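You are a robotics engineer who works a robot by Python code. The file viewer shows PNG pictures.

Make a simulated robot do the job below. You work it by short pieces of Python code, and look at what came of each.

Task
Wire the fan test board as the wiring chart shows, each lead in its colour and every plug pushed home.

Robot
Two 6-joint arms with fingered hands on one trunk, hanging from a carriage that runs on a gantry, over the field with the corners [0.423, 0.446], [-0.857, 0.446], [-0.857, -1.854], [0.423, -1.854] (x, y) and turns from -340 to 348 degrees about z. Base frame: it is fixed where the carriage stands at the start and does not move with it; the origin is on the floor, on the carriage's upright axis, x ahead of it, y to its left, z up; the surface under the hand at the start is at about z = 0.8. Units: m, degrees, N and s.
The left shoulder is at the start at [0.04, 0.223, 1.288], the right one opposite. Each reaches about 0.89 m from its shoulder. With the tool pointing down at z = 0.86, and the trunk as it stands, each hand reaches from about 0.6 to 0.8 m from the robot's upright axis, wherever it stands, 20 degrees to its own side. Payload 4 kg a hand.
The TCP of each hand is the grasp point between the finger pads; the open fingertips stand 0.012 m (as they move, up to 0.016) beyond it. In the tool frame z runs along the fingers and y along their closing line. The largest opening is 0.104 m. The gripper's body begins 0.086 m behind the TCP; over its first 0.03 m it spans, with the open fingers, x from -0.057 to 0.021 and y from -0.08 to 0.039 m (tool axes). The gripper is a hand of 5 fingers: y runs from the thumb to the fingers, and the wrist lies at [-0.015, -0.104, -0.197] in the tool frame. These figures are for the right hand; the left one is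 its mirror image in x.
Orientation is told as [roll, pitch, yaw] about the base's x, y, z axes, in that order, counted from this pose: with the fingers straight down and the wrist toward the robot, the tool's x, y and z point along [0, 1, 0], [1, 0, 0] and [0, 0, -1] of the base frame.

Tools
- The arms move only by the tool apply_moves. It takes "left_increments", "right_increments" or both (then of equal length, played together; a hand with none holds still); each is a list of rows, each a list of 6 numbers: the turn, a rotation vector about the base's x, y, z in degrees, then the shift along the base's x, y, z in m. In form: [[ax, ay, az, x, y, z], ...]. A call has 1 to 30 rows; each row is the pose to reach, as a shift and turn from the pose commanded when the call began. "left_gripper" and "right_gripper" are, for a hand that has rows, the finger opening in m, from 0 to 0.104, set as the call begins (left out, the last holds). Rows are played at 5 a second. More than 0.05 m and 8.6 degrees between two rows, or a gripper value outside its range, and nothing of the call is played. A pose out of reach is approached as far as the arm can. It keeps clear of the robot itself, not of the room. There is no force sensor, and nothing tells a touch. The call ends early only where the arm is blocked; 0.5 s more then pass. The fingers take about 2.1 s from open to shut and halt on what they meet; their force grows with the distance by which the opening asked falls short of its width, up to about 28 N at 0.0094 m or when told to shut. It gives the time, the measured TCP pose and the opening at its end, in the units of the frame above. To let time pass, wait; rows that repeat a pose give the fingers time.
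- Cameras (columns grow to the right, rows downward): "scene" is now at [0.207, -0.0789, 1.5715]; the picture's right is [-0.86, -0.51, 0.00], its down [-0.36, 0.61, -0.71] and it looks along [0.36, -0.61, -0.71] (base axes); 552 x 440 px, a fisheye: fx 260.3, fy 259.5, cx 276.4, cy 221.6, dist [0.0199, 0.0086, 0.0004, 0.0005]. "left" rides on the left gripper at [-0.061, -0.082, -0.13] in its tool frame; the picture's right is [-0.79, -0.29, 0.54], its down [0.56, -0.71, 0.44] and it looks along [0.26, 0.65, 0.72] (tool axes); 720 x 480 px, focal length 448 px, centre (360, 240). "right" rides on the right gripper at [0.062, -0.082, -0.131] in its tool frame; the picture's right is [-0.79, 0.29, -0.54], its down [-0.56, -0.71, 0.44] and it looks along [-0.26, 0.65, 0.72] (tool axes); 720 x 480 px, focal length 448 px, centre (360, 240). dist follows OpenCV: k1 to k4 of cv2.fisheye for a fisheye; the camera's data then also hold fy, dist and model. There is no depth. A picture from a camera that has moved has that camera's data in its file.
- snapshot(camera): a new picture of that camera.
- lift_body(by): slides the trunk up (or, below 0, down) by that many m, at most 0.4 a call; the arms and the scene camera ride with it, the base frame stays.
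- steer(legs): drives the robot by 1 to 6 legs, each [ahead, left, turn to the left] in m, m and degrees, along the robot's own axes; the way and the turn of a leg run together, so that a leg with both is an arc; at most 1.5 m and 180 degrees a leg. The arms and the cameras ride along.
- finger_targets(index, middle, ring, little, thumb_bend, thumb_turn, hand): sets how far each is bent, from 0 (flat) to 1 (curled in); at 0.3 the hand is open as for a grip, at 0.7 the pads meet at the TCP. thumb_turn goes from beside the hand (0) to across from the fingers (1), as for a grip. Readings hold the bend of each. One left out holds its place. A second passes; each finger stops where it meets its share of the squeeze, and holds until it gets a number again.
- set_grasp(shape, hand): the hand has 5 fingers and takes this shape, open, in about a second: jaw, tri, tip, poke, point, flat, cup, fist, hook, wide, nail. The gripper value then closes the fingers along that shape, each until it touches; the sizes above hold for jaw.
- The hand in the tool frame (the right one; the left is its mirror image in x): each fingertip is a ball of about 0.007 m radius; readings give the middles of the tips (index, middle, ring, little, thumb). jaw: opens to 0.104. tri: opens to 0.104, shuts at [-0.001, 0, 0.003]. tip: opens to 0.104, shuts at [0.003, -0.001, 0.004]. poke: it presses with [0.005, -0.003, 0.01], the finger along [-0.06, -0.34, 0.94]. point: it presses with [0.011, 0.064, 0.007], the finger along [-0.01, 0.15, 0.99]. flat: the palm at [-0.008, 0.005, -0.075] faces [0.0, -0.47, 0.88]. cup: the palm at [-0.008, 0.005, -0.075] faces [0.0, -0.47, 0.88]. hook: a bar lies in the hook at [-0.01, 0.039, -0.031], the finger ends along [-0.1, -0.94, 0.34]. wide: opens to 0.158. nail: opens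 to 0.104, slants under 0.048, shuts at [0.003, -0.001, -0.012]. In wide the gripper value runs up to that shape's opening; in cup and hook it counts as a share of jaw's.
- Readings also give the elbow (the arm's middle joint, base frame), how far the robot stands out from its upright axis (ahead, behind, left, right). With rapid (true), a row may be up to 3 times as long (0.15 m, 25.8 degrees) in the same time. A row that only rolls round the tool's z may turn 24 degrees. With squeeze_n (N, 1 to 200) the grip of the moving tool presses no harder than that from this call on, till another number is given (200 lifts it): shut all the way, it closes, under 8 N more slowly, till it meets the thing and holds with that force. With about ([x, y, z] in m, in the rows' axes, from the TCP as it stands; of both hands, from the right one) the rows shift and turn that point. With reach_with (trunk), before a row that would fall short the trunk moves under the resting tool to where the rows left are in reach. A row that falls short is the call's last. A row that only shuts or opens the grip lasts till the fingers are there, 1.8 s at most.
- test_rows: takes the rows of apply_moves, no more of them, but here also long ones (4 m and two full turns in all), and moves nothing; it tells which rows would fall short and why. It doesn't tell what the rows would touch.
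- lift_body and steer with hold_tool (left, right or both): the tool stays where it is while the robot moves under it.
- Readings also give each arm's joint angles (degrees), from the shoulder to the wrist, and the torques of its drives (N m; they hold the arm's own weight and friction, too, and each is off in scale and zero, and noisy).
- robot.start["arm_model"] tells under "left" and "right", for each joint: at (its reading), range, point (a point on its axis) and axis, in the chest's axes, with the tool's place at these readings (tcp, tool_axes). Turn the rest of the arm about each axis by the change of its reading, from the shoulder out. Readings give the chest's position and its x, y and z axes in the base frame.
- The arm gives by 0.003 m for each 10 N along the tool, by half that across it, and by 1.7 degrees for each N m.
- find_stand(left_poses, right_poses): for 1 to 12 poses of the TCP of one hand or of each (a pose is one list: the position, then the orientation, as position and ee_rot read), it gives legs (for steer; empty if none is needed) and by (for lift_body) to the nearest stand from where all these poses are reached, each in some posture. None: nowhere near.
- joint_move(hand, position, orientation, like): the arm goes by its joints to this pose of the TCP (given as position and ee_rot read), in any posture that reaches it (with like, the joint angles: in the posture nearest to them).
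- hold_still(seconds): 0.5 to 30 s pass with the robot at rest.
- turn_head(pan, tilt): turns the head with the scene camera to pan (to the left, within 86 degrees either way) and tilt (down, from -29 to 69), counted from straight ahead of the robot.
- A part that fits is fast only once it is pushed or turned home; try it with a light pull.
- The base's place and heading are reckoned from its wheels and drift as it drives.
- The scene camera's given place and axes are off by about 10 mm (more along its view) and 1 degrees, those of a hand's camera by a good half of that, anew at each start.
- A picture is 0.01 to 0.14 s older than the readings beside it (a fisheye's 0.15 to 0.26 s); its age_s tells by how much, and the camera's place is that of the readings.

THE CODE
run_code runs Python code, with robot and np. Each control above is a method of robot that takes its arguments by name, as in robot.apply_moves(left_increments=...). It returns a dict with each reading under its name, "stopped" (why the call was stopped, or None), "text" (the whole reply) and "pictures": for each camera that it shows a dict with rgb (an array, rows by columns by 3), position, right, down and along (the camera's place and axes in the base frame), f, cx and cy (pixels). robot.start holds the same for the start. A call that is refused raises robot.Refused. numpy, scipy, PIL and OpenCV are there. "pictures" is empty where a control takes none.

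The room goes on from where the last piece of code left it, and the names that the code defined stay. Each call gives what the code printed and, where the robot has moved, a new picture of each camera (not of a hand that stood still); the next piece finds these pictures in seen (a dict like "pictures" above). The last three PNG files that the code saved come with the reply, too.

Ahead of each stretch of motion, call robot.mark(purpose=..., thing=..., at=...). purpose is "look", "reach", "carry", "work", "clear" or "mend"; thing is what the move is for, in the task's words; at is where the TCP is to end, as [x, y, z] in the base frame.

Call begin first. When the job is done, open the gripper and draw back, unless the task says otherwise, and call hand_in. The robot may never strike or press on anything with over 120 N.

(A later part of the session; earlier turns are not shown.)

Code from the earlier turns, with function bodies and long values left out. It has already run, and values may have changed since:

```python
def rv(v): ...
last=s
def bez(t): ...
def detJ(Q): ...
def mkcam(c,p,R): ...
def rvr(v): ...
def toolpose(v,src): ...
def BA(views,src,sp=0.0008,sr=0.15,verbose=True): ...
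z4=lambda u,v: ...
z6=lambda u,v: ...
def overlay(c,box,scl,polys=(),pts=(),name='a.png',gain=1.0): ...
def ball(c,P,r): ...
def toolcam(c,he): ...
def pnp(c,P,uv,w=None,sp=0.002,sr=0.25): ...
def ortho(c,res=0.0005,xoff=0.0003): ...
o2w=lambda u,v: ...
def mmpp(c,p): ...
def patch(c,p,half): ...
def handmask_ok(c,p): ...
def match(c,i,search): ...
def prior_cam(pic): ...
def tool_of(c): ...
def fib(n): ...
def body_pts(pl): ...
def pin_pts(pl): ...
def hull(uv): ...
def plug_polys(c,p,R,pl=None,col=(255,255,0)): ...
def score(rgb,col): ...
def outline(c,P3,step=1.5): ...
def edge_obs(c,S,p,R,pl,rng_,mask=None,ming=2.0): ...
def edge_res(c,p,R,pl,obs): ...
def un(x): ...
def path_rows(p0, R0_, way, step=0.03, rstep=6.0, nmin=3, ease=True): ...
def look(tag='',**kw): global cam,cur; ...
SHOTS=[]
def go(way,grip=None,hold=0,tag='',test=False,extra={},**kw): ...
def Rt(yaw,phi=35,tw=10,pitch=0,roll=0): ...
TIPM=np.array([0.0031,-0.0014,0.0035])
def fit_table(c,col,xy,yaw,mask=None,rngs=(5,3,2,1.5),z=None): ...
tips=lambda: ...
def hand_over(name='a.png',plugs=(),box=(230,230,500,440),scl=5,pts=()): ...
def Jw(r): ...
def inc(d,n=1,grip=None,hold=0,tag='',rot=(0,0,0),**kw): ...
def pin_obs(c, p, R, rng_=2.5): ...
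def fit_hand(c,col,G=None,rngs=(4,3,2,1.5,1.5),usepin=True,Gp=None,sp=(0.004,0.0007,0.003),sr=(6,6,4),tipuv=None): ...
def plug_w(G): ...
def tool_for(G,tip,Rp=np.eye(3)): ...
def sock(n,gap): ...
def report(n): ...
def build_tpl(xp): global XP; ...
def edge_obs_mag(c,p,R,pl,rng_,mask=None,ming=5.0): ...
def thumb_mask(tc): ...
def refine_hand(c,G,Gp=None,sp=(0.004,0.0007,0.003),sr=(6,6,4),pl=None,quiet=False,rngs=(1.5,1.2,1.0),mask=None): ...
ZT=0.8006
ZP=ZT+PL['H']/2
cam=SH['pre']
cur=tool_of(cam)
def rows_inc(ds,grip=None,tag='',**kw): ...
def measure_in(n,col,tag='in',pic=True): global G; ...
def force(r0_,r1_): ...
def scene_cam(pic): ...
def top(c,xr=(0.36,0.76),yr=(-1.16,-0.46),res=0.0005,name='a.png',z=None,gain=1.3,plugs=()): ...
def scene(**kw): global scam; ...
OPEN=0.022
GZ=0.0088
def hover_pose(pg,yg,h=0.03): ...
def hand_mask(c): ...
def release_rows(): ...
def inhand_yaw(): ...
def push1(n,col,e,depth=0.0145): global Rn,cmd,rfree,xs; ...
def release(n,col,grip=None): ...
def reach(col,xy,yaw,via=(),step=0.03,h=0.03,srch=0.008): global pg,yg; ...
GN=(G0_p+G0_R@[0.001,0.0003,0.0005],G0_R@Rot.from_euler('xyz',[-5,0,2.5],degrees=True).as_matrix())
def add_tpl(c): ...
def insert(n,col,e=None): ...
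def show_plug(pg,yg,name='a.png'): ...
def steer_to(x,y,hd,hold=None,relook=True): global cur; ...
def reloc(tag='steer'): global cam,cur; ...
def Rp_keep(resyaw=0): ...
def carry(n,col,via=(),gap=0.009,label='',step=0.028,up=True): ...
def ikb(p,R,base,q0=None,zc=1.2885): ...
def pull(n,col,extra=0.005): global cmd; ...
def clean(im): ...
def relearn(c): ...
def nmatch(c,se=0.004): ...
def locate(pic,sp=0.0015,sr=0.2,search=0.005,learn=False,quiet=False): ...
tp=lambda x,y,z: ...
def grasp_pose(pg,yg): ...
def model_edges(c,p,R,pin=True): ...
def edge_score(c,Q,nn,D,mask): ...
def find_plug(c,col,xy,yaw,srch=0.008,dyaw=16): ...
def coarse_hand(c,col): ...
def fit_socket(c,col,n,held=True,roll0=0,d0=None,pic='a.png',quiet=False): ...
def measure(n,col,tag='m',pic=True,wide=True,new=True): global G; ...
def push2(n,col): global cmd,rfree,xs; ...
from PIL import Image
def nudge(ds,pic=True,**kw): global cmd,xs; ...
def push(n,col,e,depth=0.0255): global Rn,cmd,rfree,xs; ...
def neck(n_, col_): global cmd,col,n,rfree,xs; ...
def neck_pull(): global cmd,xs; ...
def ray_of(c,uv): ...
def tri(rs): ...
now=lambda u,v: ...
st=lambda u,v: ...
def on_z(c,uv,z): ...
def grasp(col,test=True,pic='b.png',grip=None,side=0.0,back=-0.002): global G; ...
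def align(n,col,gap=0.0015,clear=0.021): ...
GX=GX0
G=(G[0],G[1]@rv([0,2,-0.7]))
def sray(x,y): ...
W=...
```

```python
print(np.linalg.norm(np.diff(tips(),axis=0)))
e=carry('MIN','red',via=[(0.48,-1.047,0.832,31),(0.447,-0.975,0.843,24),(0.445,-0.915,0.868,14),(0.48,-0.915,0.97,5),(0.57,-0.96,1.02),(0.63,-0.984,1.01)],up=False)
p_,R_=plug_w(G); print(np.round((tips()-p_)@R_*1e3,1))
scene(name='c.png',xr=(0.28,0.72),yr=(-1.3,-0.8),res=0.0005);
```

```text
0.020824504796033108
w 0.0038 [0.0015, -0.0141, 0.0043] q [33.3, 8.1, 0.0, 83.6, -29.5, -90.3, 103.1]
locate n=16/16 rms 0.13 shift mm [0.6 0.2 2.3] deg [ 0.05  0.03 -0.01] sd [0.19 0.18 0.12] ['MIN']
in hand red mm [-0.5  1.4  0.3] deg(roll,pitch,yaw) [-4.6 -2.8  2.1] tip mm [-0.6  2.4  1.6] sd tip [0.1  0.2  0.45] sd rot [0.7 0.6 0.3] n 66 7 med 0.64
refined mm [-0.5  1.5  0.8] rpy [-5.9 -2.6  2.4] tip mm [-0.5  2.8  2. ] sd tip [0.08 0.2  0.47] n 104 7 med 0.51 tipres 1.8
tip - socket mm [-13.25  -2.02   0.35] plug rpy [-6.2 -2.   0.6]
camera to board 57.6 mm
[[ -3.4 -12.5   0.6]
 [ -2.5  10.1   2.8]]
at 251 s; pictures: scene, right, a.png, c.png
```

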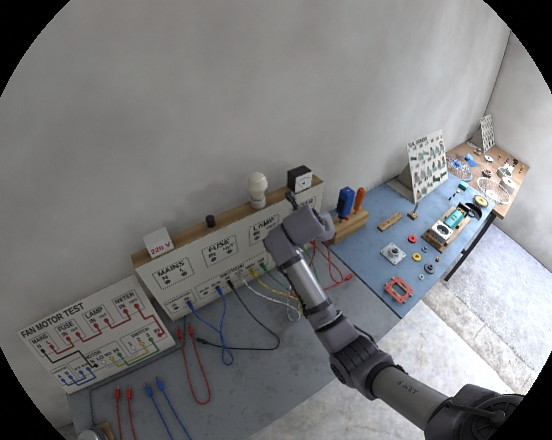

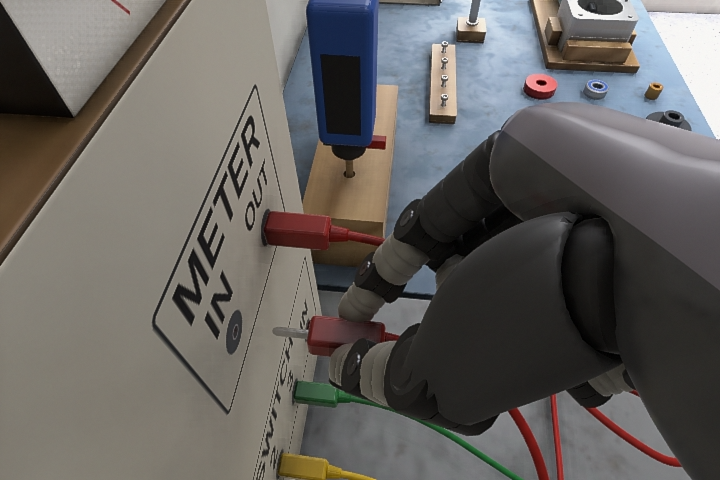

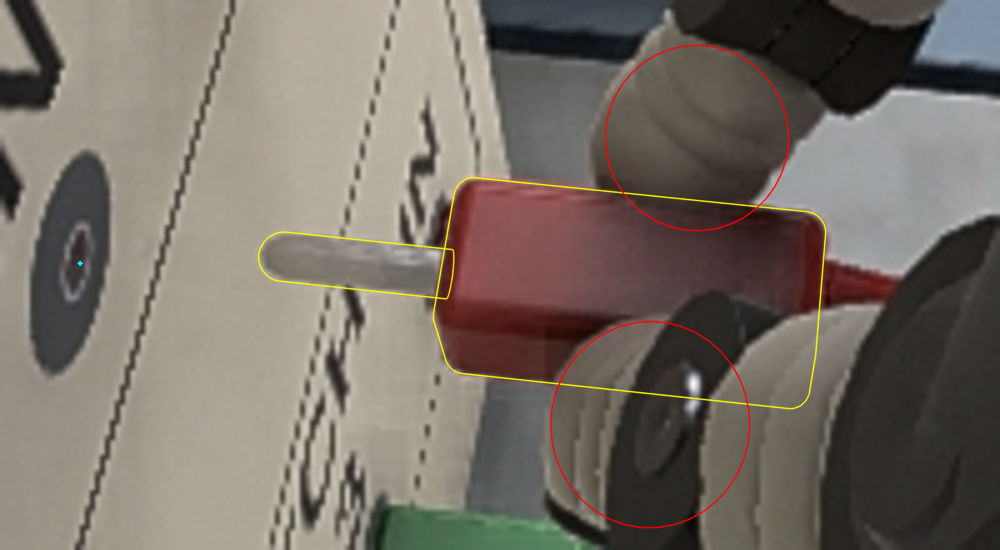

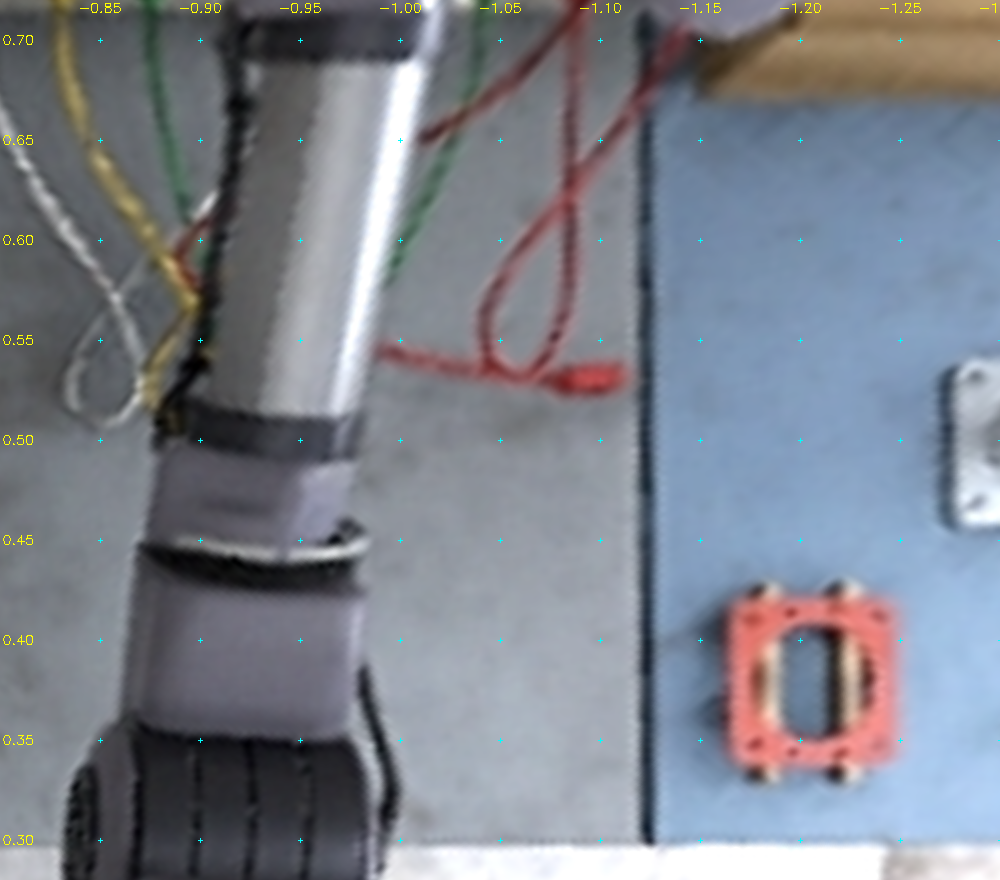

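```python
ok=insert('MIN','red'); print(ok)
```

```text
aim yaw 0.5 pitch -1.0 clear 21.2
locate n=13/13 rms 0.11 shift mm [ 0.2 -0.2 -0.3] deg [0.07 0.02 0.02] sd [0.19 0.17 0.12] ['MIN']
in hand red mm [-0.4  1.1 -0.2] deg(roll,pitch,yaw) [-5.4 -3.9  2.5] tip mm [-0.5  2.4  1.6] sd tip [0.12 0.28 0.65] sd rot [0.8 0.8 0.4] n 64 7 med 0.57
refined mm [-0.4  1.5  0.7] rpy [-5.2 -2.8  2.3] tip mm [-0.5  2.7  2. ] sd tip [0.07 0.18 0.41] n 104 7 med 0.42 tipres 3.3
tip - socket mm [-1.07 -0.13  0.6 ] plug rpy [-5.5 -1.3  0.5]
camera to board 42.8 mm
tips at start [[-32.4, -12.7, 2.0], [-31.8, 10.0, 1.8]]
F [15.3  2.8 -1.5] tips [[-31.7, -12.9, 1.6], [-36.0, 8.8, 1.0]]
socket MIN red gap mm -0.43 rpy [-3.1 -0.5  0.2] n 84 feat 6
camera to board 21.4 mm lag [6.5 1.1 0.3] tips [[-11.7, -11.3, 2.7], [-15.9, 10.5, 2.2]]
socket MIN red gap mm -0.32 rpy [-4.2 -2.2 -2. ] n 91 feat 9
pull F [-3.7  2.4  1.8]
True
at 256 s; pictures: scene, right, a.png, b.png
```

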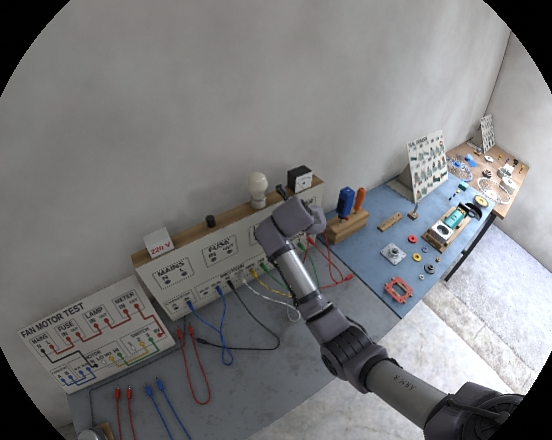

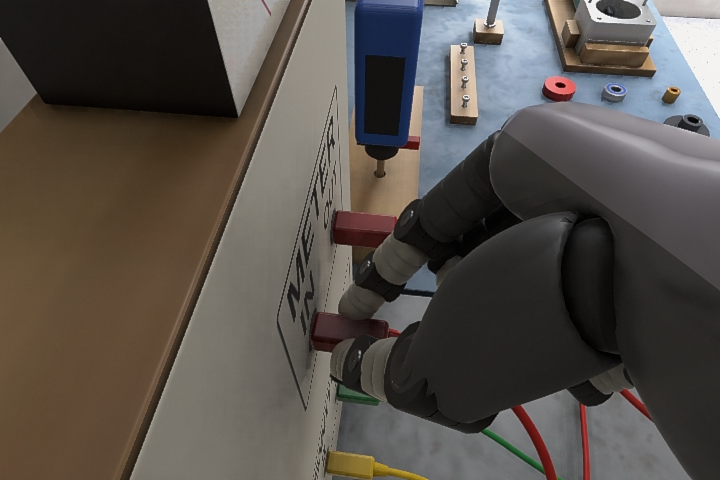

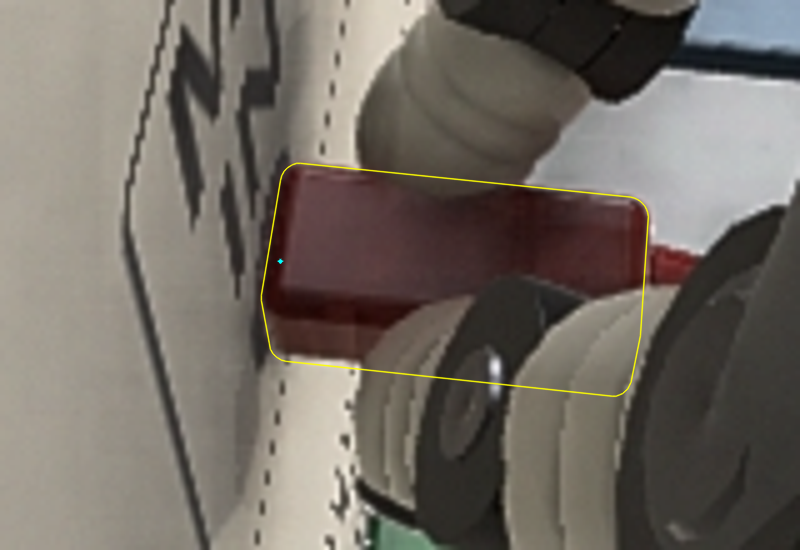

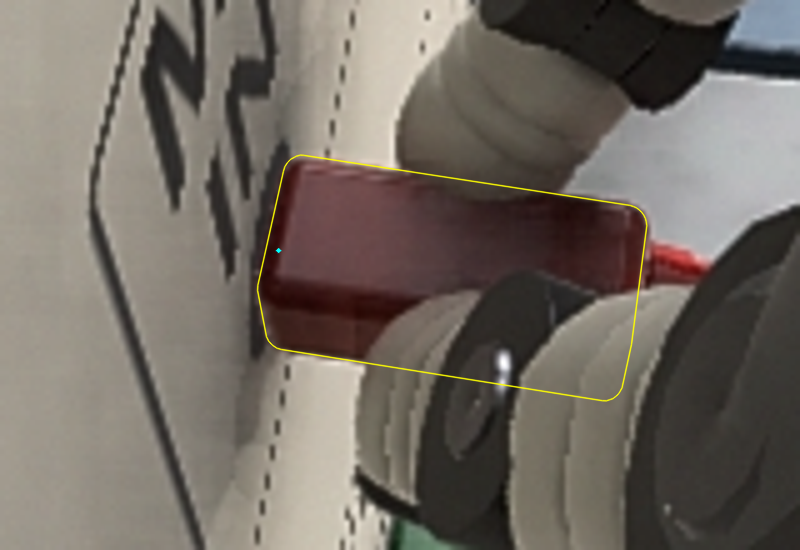

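```python
release('MIN','red')
scene(name='a.png',xr=(0.36,0.72),yr=(-1.2,-0.8),res=0.0004)
def gp_any(pg,yg,h=0):
    Rp=rv([0,0,yg]); gp=np.array(pg)+Rp@[GX,0,0]; gp[2]=ZT+GZ; R=Rt(yg+2.5); return gp-R@TIPM+Rp@[-0.4*h,0,h],R
for yw in (-95,-80):
  for b in [(0.04,-0.547,0),(0.04,-0.547,-15),(0.04,-0.5,-20),(0.04,-0.5,-30),(0.1,-0.5,-30),(0.1,-0.547,-30),(0.1,-0.5,-20),(0.15,-0.5,-20),(0.15,-0.45,-20),(0.1,-0.45,-10)]:
    print(yw,b,ikb(*gp_any([0.531,-1.096,ZP],yw),b,q0=[10,10,0,80,-30,-100,165]),ikb(*gp_any([0.531,-1.096,ZP],yw,0.03),b,q0=[10,10,0,80,-30,-100,165]))
```

```text
socket MIN red gap mm -0.02 rpy [-4.1 -0.3 -1.5] n 145 feat 12
-95 (0.04, -0.547, 0) ([58, 13, 0, 2, -22, -94, 172], np.False_, 0) ([56, 12, 0, 11, -22, -101, 172], np.False_, 0)
-95 (0.04, -0.547, -15) ([60, -1, 0, 2, -29, -94, 172], np.False_, 0) ([63, -2, 0, 2, -29, -97, 172], np.False_, 0)
-95 (0.04, -0.5, -20) ([61, -3, 0, 2, -32, -91, 172], np.False_, 0) ([63, -3, 0, 2, -32, -94, 172], np.False_, 0)
-95 (0.04, -0.5, -30) ([62, -11, 0, 2, -37, -89, 172], np.False_, 0) ([64, -12, 0, 2, -36, -93, 172], np.False_, 0)
-95 (0.1, -0.5, -30) ([60, -10, 0, 2, -37, -90, 172], np.False_, 0) ([62, -11, 0, 2, -37, -94, 172], np.False_, 0)
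-95 (0.1, -0.547, -30) ([59, -13, 0, 2, -37, -93, 172], np.False_, 0) ([62, -14, 0, 2, -36, -97, 172], np.False_, 0)
-95 (0.1, -0.5, -20) ([60, -1, 0, 2, -32, -91, 172], np.False_, 0) ([62, -2, 0, 2, -32, -95, 172], np.False_, 0)
-95 (0.15, -0.5, -20) ([61, 1, 0, 2, -32, -88, 172], np.False_, 0) ([51, 0, 0, 22, -33, -103, 172], np.False_, 0)
-95 (0.15, -0.45, -20) ([58, 4, 0, 2, -32, -88, 172], np.False_, 0) ([67, 4, 0, 2, -33, -85, 172], np.False_, 0)
-95 (0.1, -0.45, -10) ([58, 12, 0, 2, -27, -88, 172], np.False_, 0) ([60, 12, 0, 2, -27, -92, 172], np.False_, 0)
-80 (0.04, -0.547, 0) ([42, 12, 0, 31, -26, -100, 172], np.False_, 0) ([38, 12, 0, 43, -27, -108, 172], np.False_, 0)
-80 (0.04, -0.547, -15) ([58, -2, 0, 2, -37, -87, 172], np.False_, 0) ([68, -3, 0, 2, -37, -83, 172], np.False_, 0)
-80 (0.04, -0.5, -20) ([59, -3, 0, 2, -40, -83, 172], np.False_, 0) ([62, -4, 0, 2, -39, -87, 172], np.False_, 0)
-80 (0.04, -0.5, -30) ([69, -12, 0, 2, -48, -68, 172], np.False_, 0) ([64, -13, 0, 2, -45, -80, 172], np.False_, 0)
-80 (0.1, -0.5, -30) ([67, -10, 0, 2, -46, -74, 172], np.False_, 0) ([69, -11, 0, 2, -44, -79, 172], np.False_, 0)
-80 (0.1, -0.547, -30) ([66, -14, 0, 2, -45, -78, 172], np.False_, 0) ([63, -15, 0, 2, -44, -86, 172], np.False_, 0)
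-80 (0.1, -0.5, -20) ([65, -1, 0, 2, -40, -77, 172], np.False_, 0) ([53, -2, 0, 16, -40, -93, 172], np.False_, 0)
-80 (0.15, -0.5, -20) ([40, 0, 0, 35, -39, -96, 172], np.False_, 0) ([37, -1, 0, 46, -41, -102, 168], np.True_, 4)
-80 (0.15, -0.45, -20) ([49, 4, 0, 17, -38, -87, 172], np.False_, 0) ([43, 4, 0, 35, -38, -97, 168], np.True_, 4)
-80 (0.1, -0.45, -10) ([54, 12, 0, 6, -33, -83, 172], np.False_, 0) ([44, 12, 0, 32, -31, -97, 171], np.True_, 1)
at 257 s; pictures: scene, right, c.png, a.png
```

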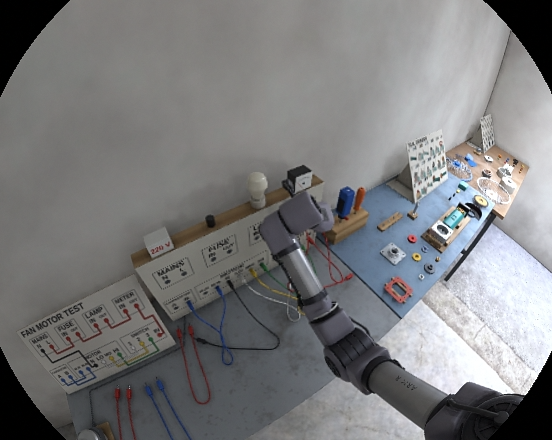

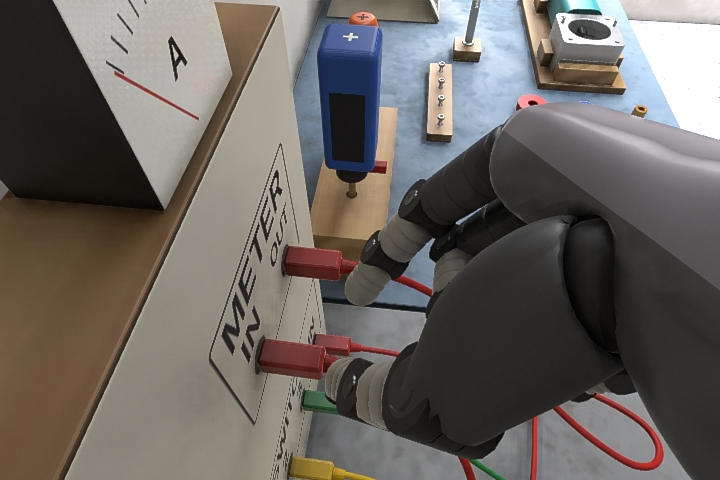

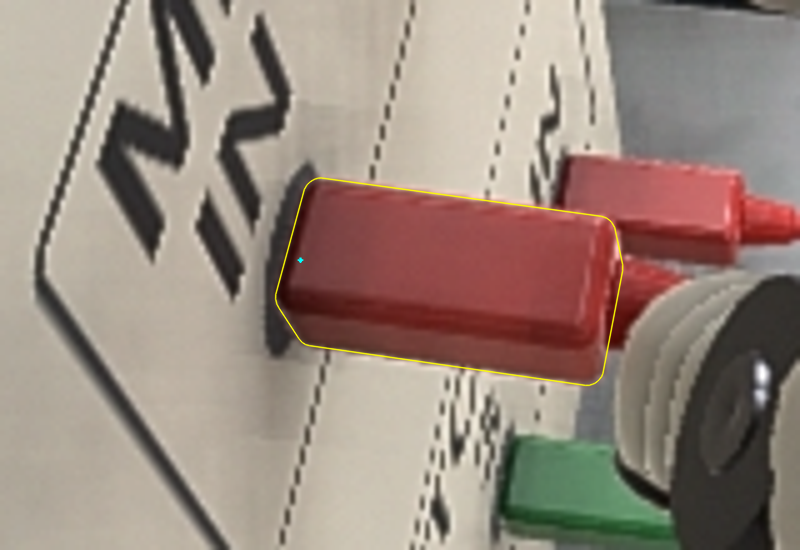

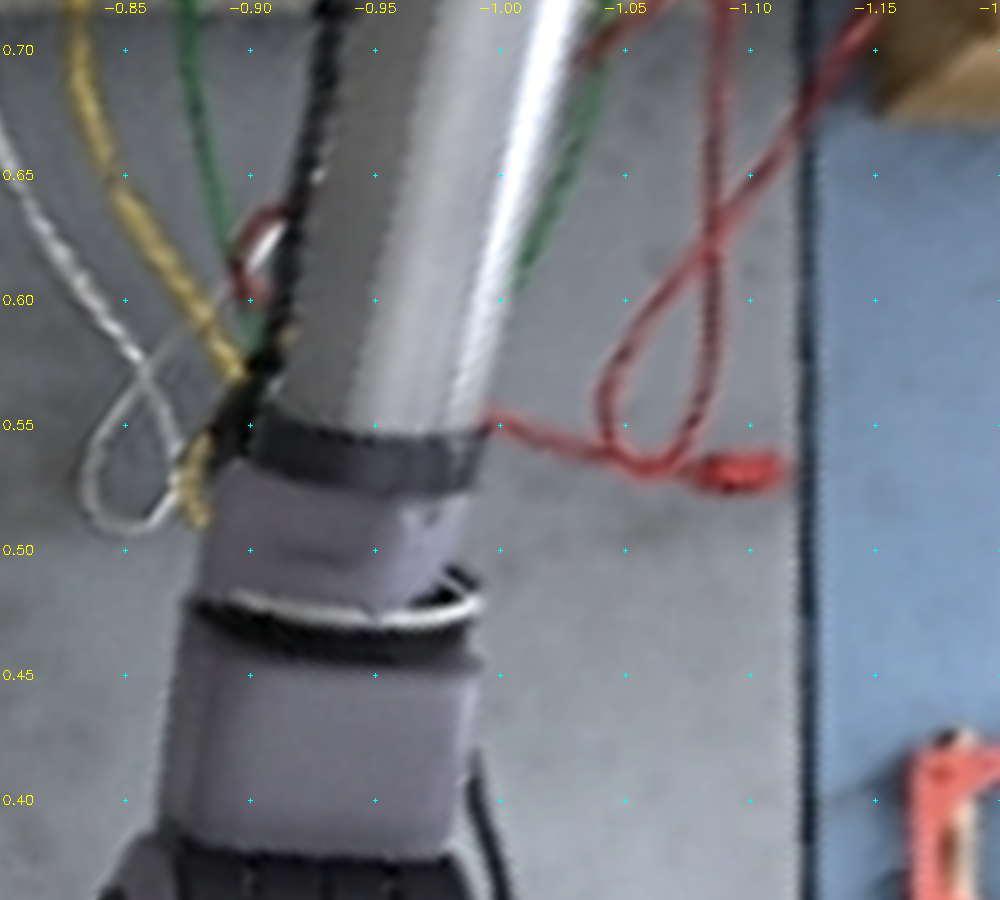

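```python
def gp2(pg,yg,yh,h=0,gx=-0.0035):
    gp=np.array(pg)+rv([0,0,yg])@[gx,0,0]; gp[2]=ZT+GZ; R=Rt(yh); return gp-R@TIPM+rv([0,0,yh])@[-0.4*h,0,h],R
b=(0.038,-0.547,0)
for yh in (-50,-55,-60,-65,-70):
    print(yh,ikb(*gp2([0.531,-1.096,ZP],-92,yh),b,q0=[10,10,0,80,-30,-100,155]),ikb(*gp2([0.531,-1.096,ZP],-92,yh,0.03),b,q0=[10,10,0,80,-30,-100,155]))
way=[(np.array([0.57,-0.965,1.035]),Rt(-8)),(np.array([0.47,-0.95,0.96]),Rt(-25)),(np.array([0.455,-0.97,0.868]),Rt(-42)),(np.array([0.485,-1.035,0.845]),Rt(-54)),gp2([0.531,-1.096,ZP],-92,-62,0.03)]
for w in way: print(ikb(*w,b,q0=[10,10,0,80,-30,-100,145]))
print(robot.test_rows(right_increments=path_rows(*cur,way,rstep=7))['text'])
print(robot.test_rows(right_increments=path_rows(*cur,way+[gp2([0.531,-1.096,ZP],-92,-62)],rstep=7))['text'])
Image.fromarray(SHOTS[-5][3]['rgb']).save('a.png'); print(SHOTS[-5][0])
```

```text
-50 ([23, 13, 0, 60, -31, -94, 156], np.True_, 16) ([21, 14, 0, 69, -31, -100, 153], np.True_, 15)
-55 ([26, 13, 0, 56, -31, -96, 160], np.True_, 12) ([24, 13, 0, 65, -31, -102, 157], np.True_, 13)
-60 ([29, 13, 0, 51, -30, -97, 164], np.True_, 8) ([27, 13, 0, 61, -31, -104, 161], np.True_, 11)
-65 ([32, 12, 0, 46, -30, -98, 169], np.True_, 3) ([30, 12, 0, 56, -30, -105, 165], np.True_, 7)
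-70 ([36, 12, 0, 40, -28, -99, 172], np.False_, 0) ([33, 12, 0, 51, -29, -106, 170], np.True_, 2)
([24, 6, 0, 106, -36, -105, 101], np.True_, 10)
([8, -1, 0, 113, -48, -107, 116], np.True_, 8)
([6, 1, 0, 96, -45, -106, 142], np.True_, 9)
([16, 9, 0, 79, -35, -107, 155], np.True_, 8)
([28, 12, 0, 59, -31, -104, 163], np.True_, 9)
every row is in reach
right fingertips at the last pose, as now bent (base frame): [[0.511, -1.09, 0.839], [0.511, -1.041, 0.877], [0.509, -1.024, 0.874], [0.505, -1.007, 0.871], [0.543, -1.072, 0.839]]
every row is in reach
right fingertips at the last pose, as now bent (base frame): [[0.517, -1.1, 0.809], [0.517, -1.052, 0.847], [0.515, -1.034, 0.844], [0.51, -1.018, 0.841], [0.548, -1.082, 0.809]]
pre
at 257 s; pictures: scene, a.png
```

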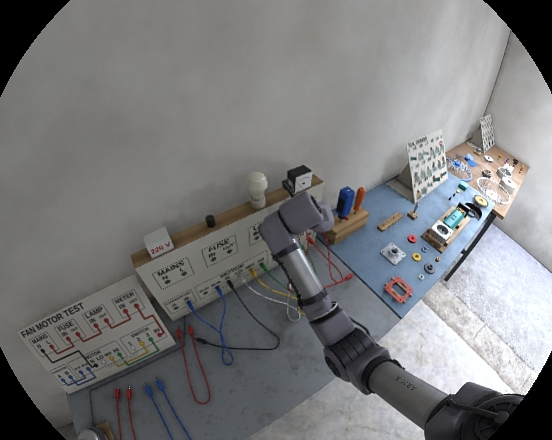

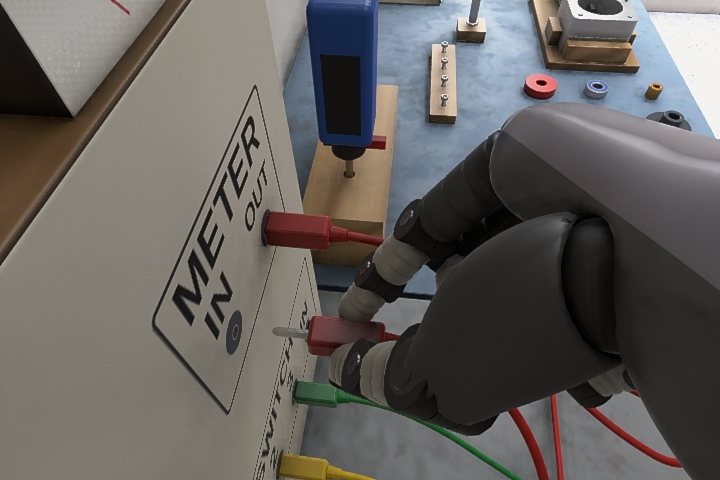

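```python
pg=np.array([0.531,-1.096,ZP]); yg=-92
robot.mark(purpose='reach',thing='red lead plug',at=gp2(pg,yg,-62)[0].tolist())
go(way,step=0.028,rstep=7,grip=OPEN); print(last['stopped'],last['right_joint angles'])
look('hover'); 
scene(name='c.png',xr=(0.36,0.72),yr=(-1.25,-0.8),res=0.0005)
top(cam,xr=(0.46,0.60),yr=(-1.17,-1.03),res=0.0002,name='b.png')
pg,yg=find_plug(cam,'red',pg,yg,0.012); show_plug(pg,yg)
```

```text
None [27.9, 12.1, 0.0, 59.3, -30.9, -104.8, 162.6]
locate: no features
plug red [  0.5326  -1.0974 -92.5368] n 101 med 0.21
at 262 s; pictures: scene, right, c.png, b.png, a.png
```

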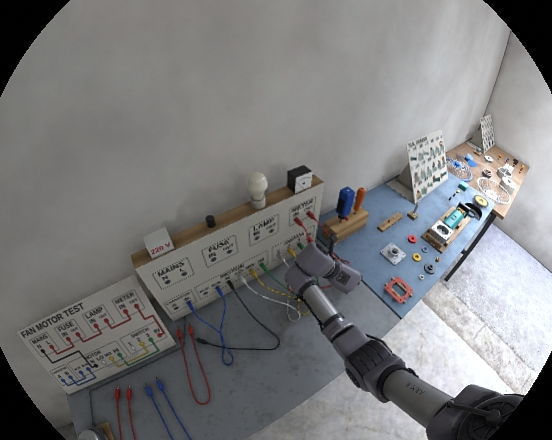

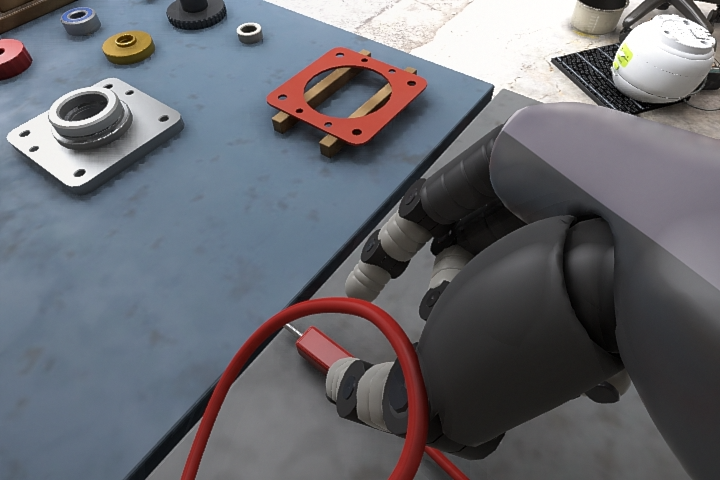

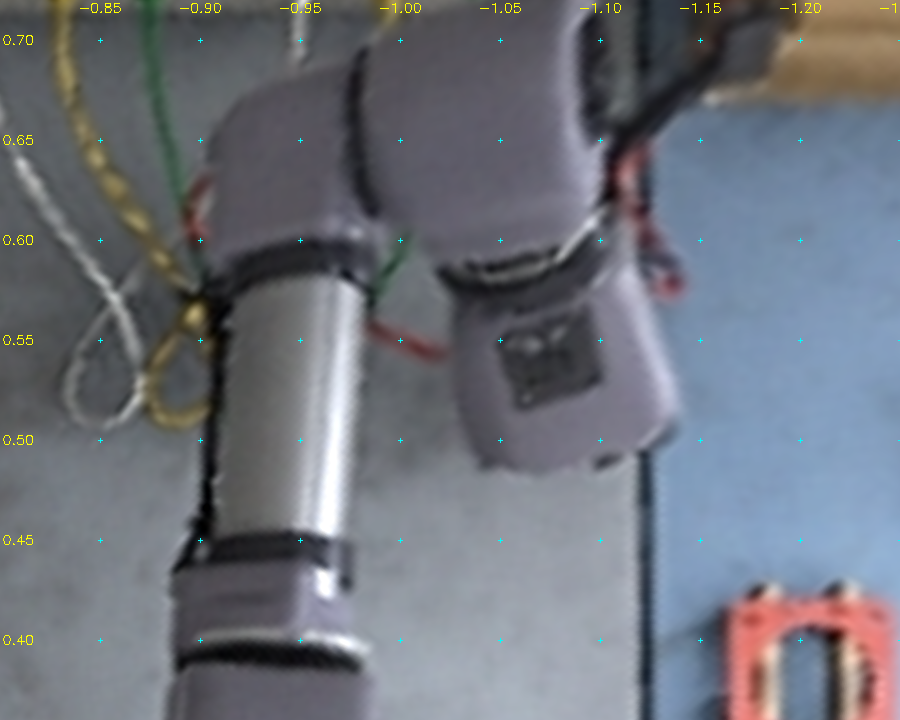

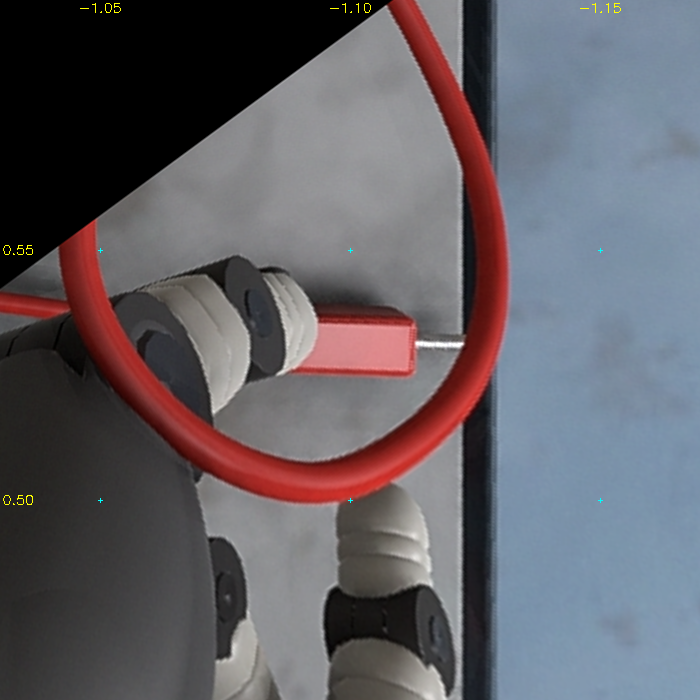

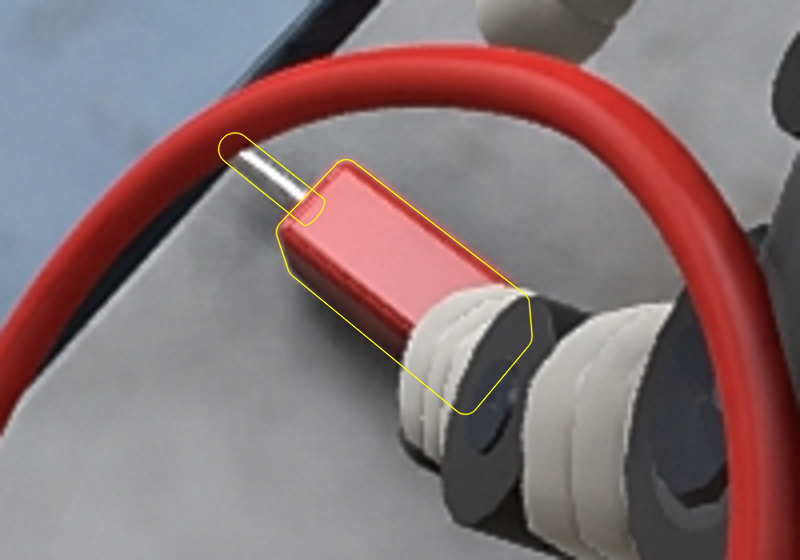

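```python
pgr,Rh=gp2(pg,yg,-64)
go([(pgr+[0,0.002,0.012],Rh),(pgr,Rh)],step=0.009,test=True)
look('down',quiet=True); p2,y2=find_plug(cam,'red',pg,yg,0.003,4); show_plug(p2,y2,name='a.png')
e=gp2(p2,y2,-64)[0]-cur[0]; print('err',np.round(e*1e3,1),'tips',np.round((tips()-p2)@rv([0,0,y2])*1e3,1))
if np.linalg.norm(e)<0.004:
    e=np.clip(e,-0.003,0.003); e[2]=np.clip(e[2],-0.002,0.001)
    rows_inc([e]*5,grip=0.0,squeeze_n=12)
    look('pinch',quiet=True); print('w',last['right_gripper_width'],'tips z',tips()[:,2],np.linalg.norm(np.diff(tips(),axis=0)))
    hand_over(box=(230,270,420,400),scl=4,name='b.png')
    p3,y3=find_plug(cam,'red',p2,y2+12,0.005,16); print(np.round((tips()-p3)@rv([0,0,y3])*1e3,1))
```

```text
plug red [  0.5326  -1.0958 -92.8433] n 116 med 0.11
err [-0.5  0.5  1.9] tips [[  7.3 -16.6   1. ]
 [-12.   15.4   1.9]]
w 0.0134 tips z [0.8082 0.8081] 0.018178558798760774
plug red [  0.5358  -1.0939 -65.2816] n 65 med 0.21
[[ -1.6 -11.7   1.7]
 [ -4.5   6.2   1.6]]
at 265 s; pictures: scene, right, a.png, b.png
```

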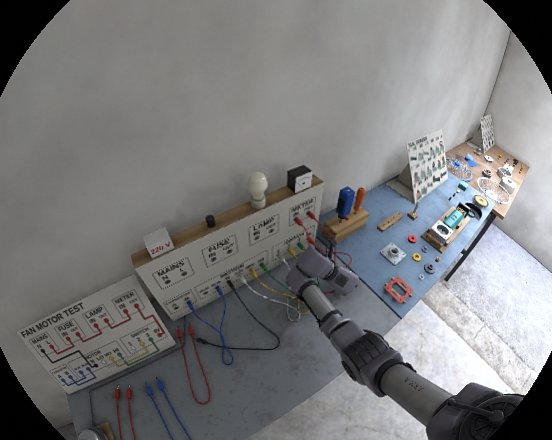

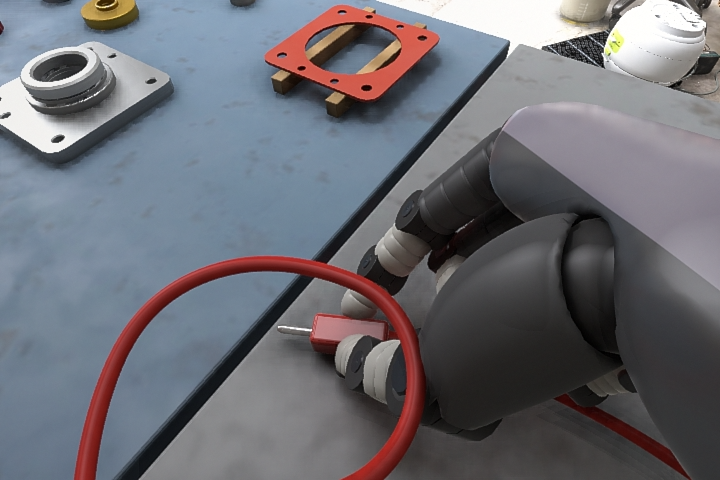

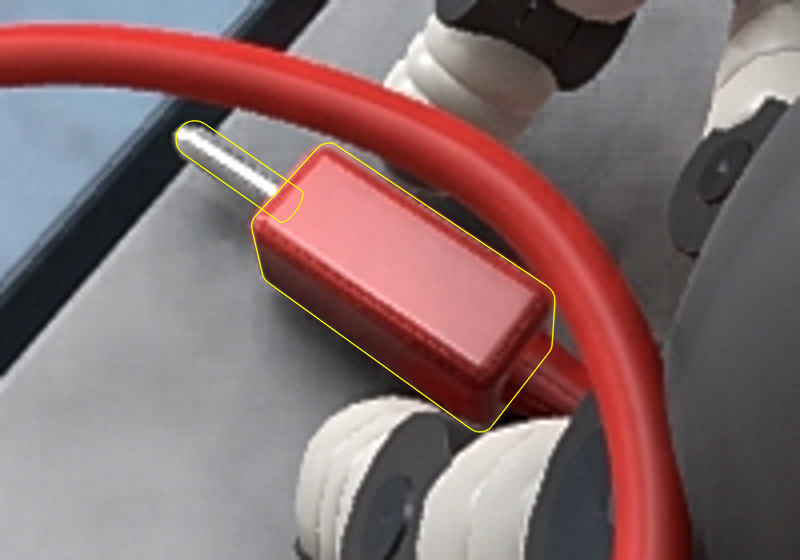

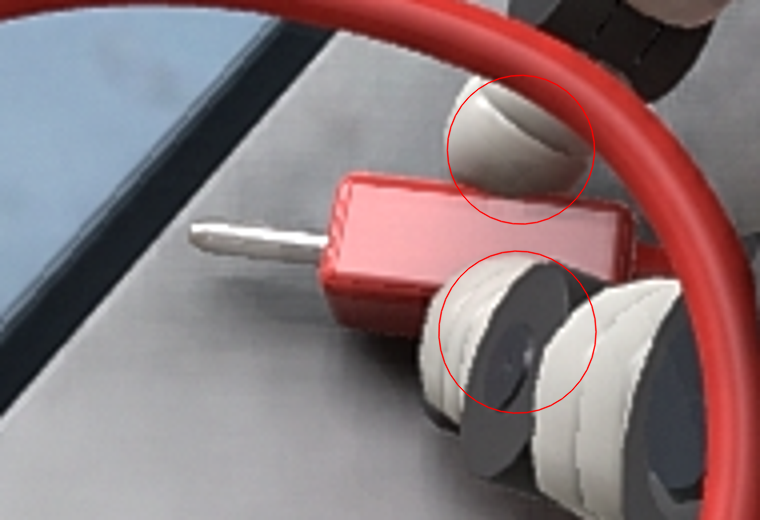

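```python
r=robot.snapshot(camera='right'); print({k:r[k] for k in r if 'right_' in k and ('finger' in k or 'gripper' in k)})
print({k:last[k] for k in last if 'right_' in k and ('finger' in k or 'gripper' in k)})
look('pinch2',quiet=True); hand_over(box=(230,270,420,400),scl=5,name='b.png');
```

```text
{}
{'right_gripper_width': 0.0134, 'right_fingertips': [[0.0056, 0.0081, 0.0036], [-0.0106, -0.0033, -0.0577], [-0.0269, -0.0048, -0.0646], [-0.043, -0.0078, -0.0697], [0.0005, -0.0093, 0.0023]]}
at 265 s; pictures: b.png
```

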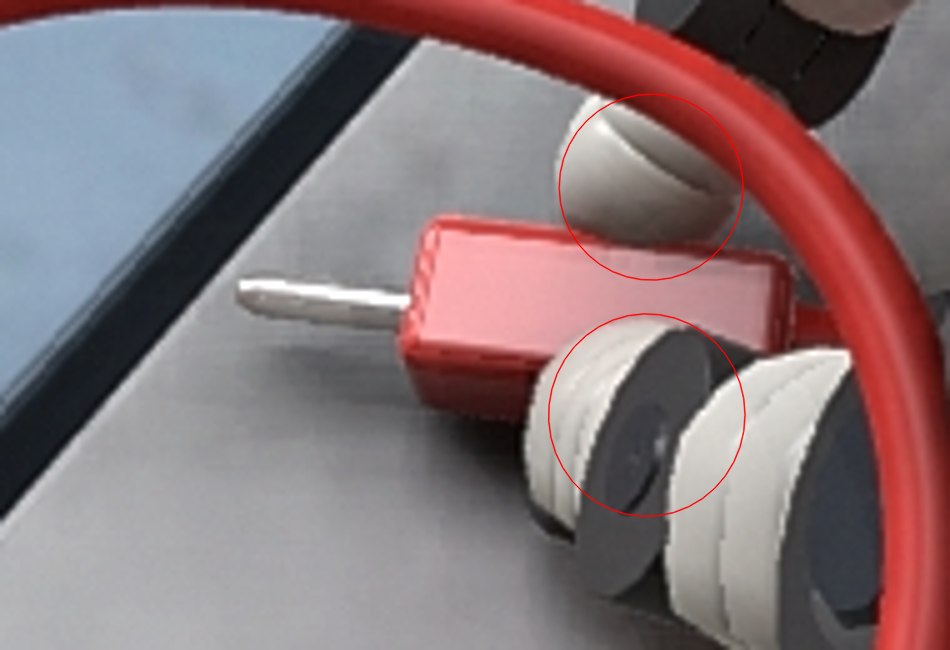

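```python
G=GN
robot.mark(purpose='carry',thing='red lead plug to LAMP OUT',at=tool_for(G,sock('LOUT',0.009))[0].tolist())
go([(cur[0]+[-0.003,0.003,0.008],cur[1]),(cur[0]+[-0.018,0.018,0.02],Rt(-58))],step=0.008,test=True)
look('lift',quiet=True); print(last['right_gripper_width'],last['right_fingertips'][0],last['right_fingertips'][4])
G=refine_hand(cam,fit_hand(cam,'red',coarse_hand(cam,'red'),rngs=(2.5,2,1.5),sr=(8,4,10)),sr=(8,2.5,10))
p_,R_=plug_w(G); print(np.round((tips()-p_)@R_*1e3,1)); hand_over(plugs=[plug_w(G)],box=(230,270,420,400),scl=5,name='b.png');
```

```text
0.0098 [0.0056, 0.0081, 0.0036] [-0.0012, -0.0102, 0.0024]
in hand red mm [-1.6  0.  -1.1] deg(roll,pitch,yaw) [-9.8  1.5  4.4] tip mm [-1.7  2.1 -2. ] sd tip [0.26 0.47 1.05] sd rot [1.1 0.8 0.4] n 65 7 med 0.63
refined mm [-2.   0.8  0.5] rpy [-12.2   2.    4.6] tip mm [-2.1  2.9 -0.7] sd tip [0.1  0.25 0.59] n 87 7 med 0.45 tipres -0.2
[[ -2.7 -11.7   0.1]
 [ -4.8   7.5   3.1]]
at 266 s; pictures: scene, right, b.png
```

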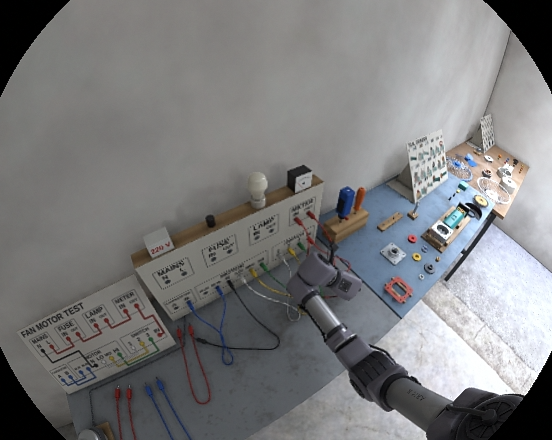

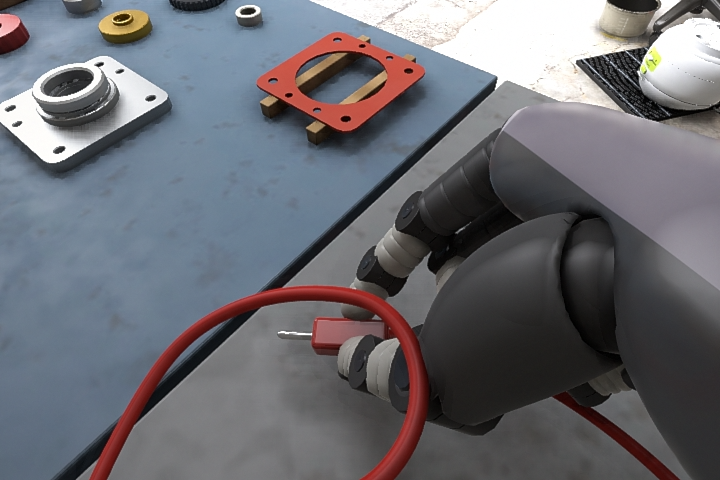

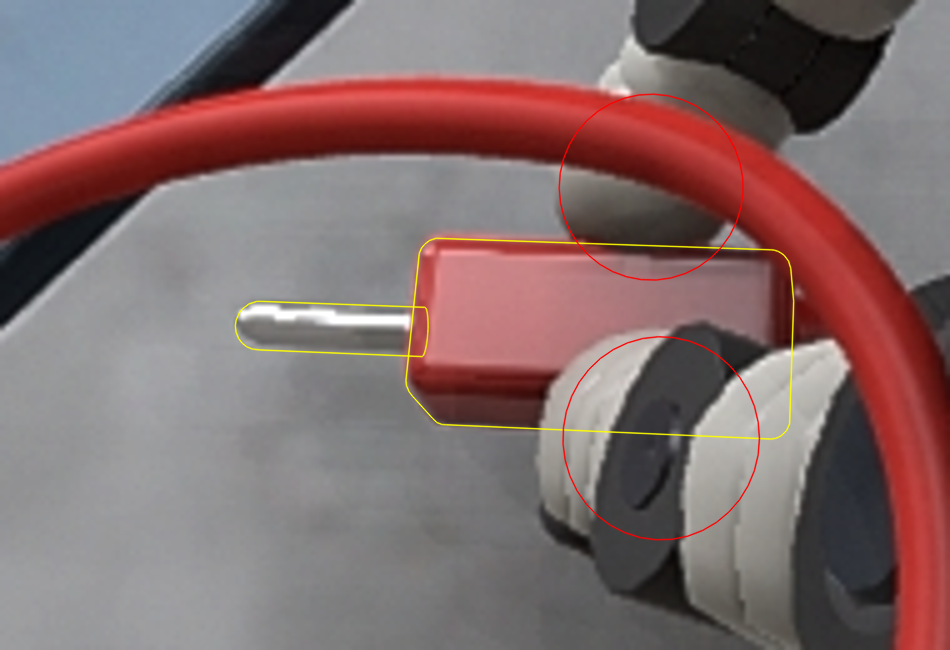

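```python
e=carry('LOUT','red',via=[(0.465,-1.02,0.85,-48),(0.44,-0.965,0.90,-32),(0.46,-0.92,1.0,-14),(0.55,-0.90,1.03,-3),(0.63,-0.897,1.012)],up=False)
p_,R_=plug_w(G); print(np.round((tips()-p_)@R_*1e3,1))
scene(name='c.png',xr=(0.28,0.72),yr=(-1.25,-0.6),res=0.0005);
```

```text
w 0.0044 [-0.0011, -0.01, 0.0038] q [32.3, -4.9, 0.0, 84.6, -42.6, -89.2, 106.5]
locate n=17/17 rms 0.19 shift mm [-0.3  0.3  0.4] deg [0.01 0.06 0.1 ] sd [0.17 0.14 0.14] ['LOUT']
in hand red mm [-1.2  0.9 -1.9] deg(roll,pitch,yaw) [-9.1  0.6  8.7] tip mm [-1.6  5.1 -2.5] sd tip [0.12 0.22 0.51] sd rot [0.8 0.7 0.3] n 54 7 med 0.54
refined mm [-1.5  1.6 -0.2] rpy [-10.8   2.4   8.6] tip mm [-1.8  5.6 -1.7] sd tip [0.07 0.19 0.45] n 93 7 med 0.43 tipres 0.3
tip - socket mm [-9.23  2.14 -1.13] plug rpy [-10.9   0.7   5.8]
camera to board 59.5 mm
[[ -3.9 -12.7   1.2]
 [ -4.1   7.    2.3]]
at 272 s; pictures: scene, right, a.png, c.png
```

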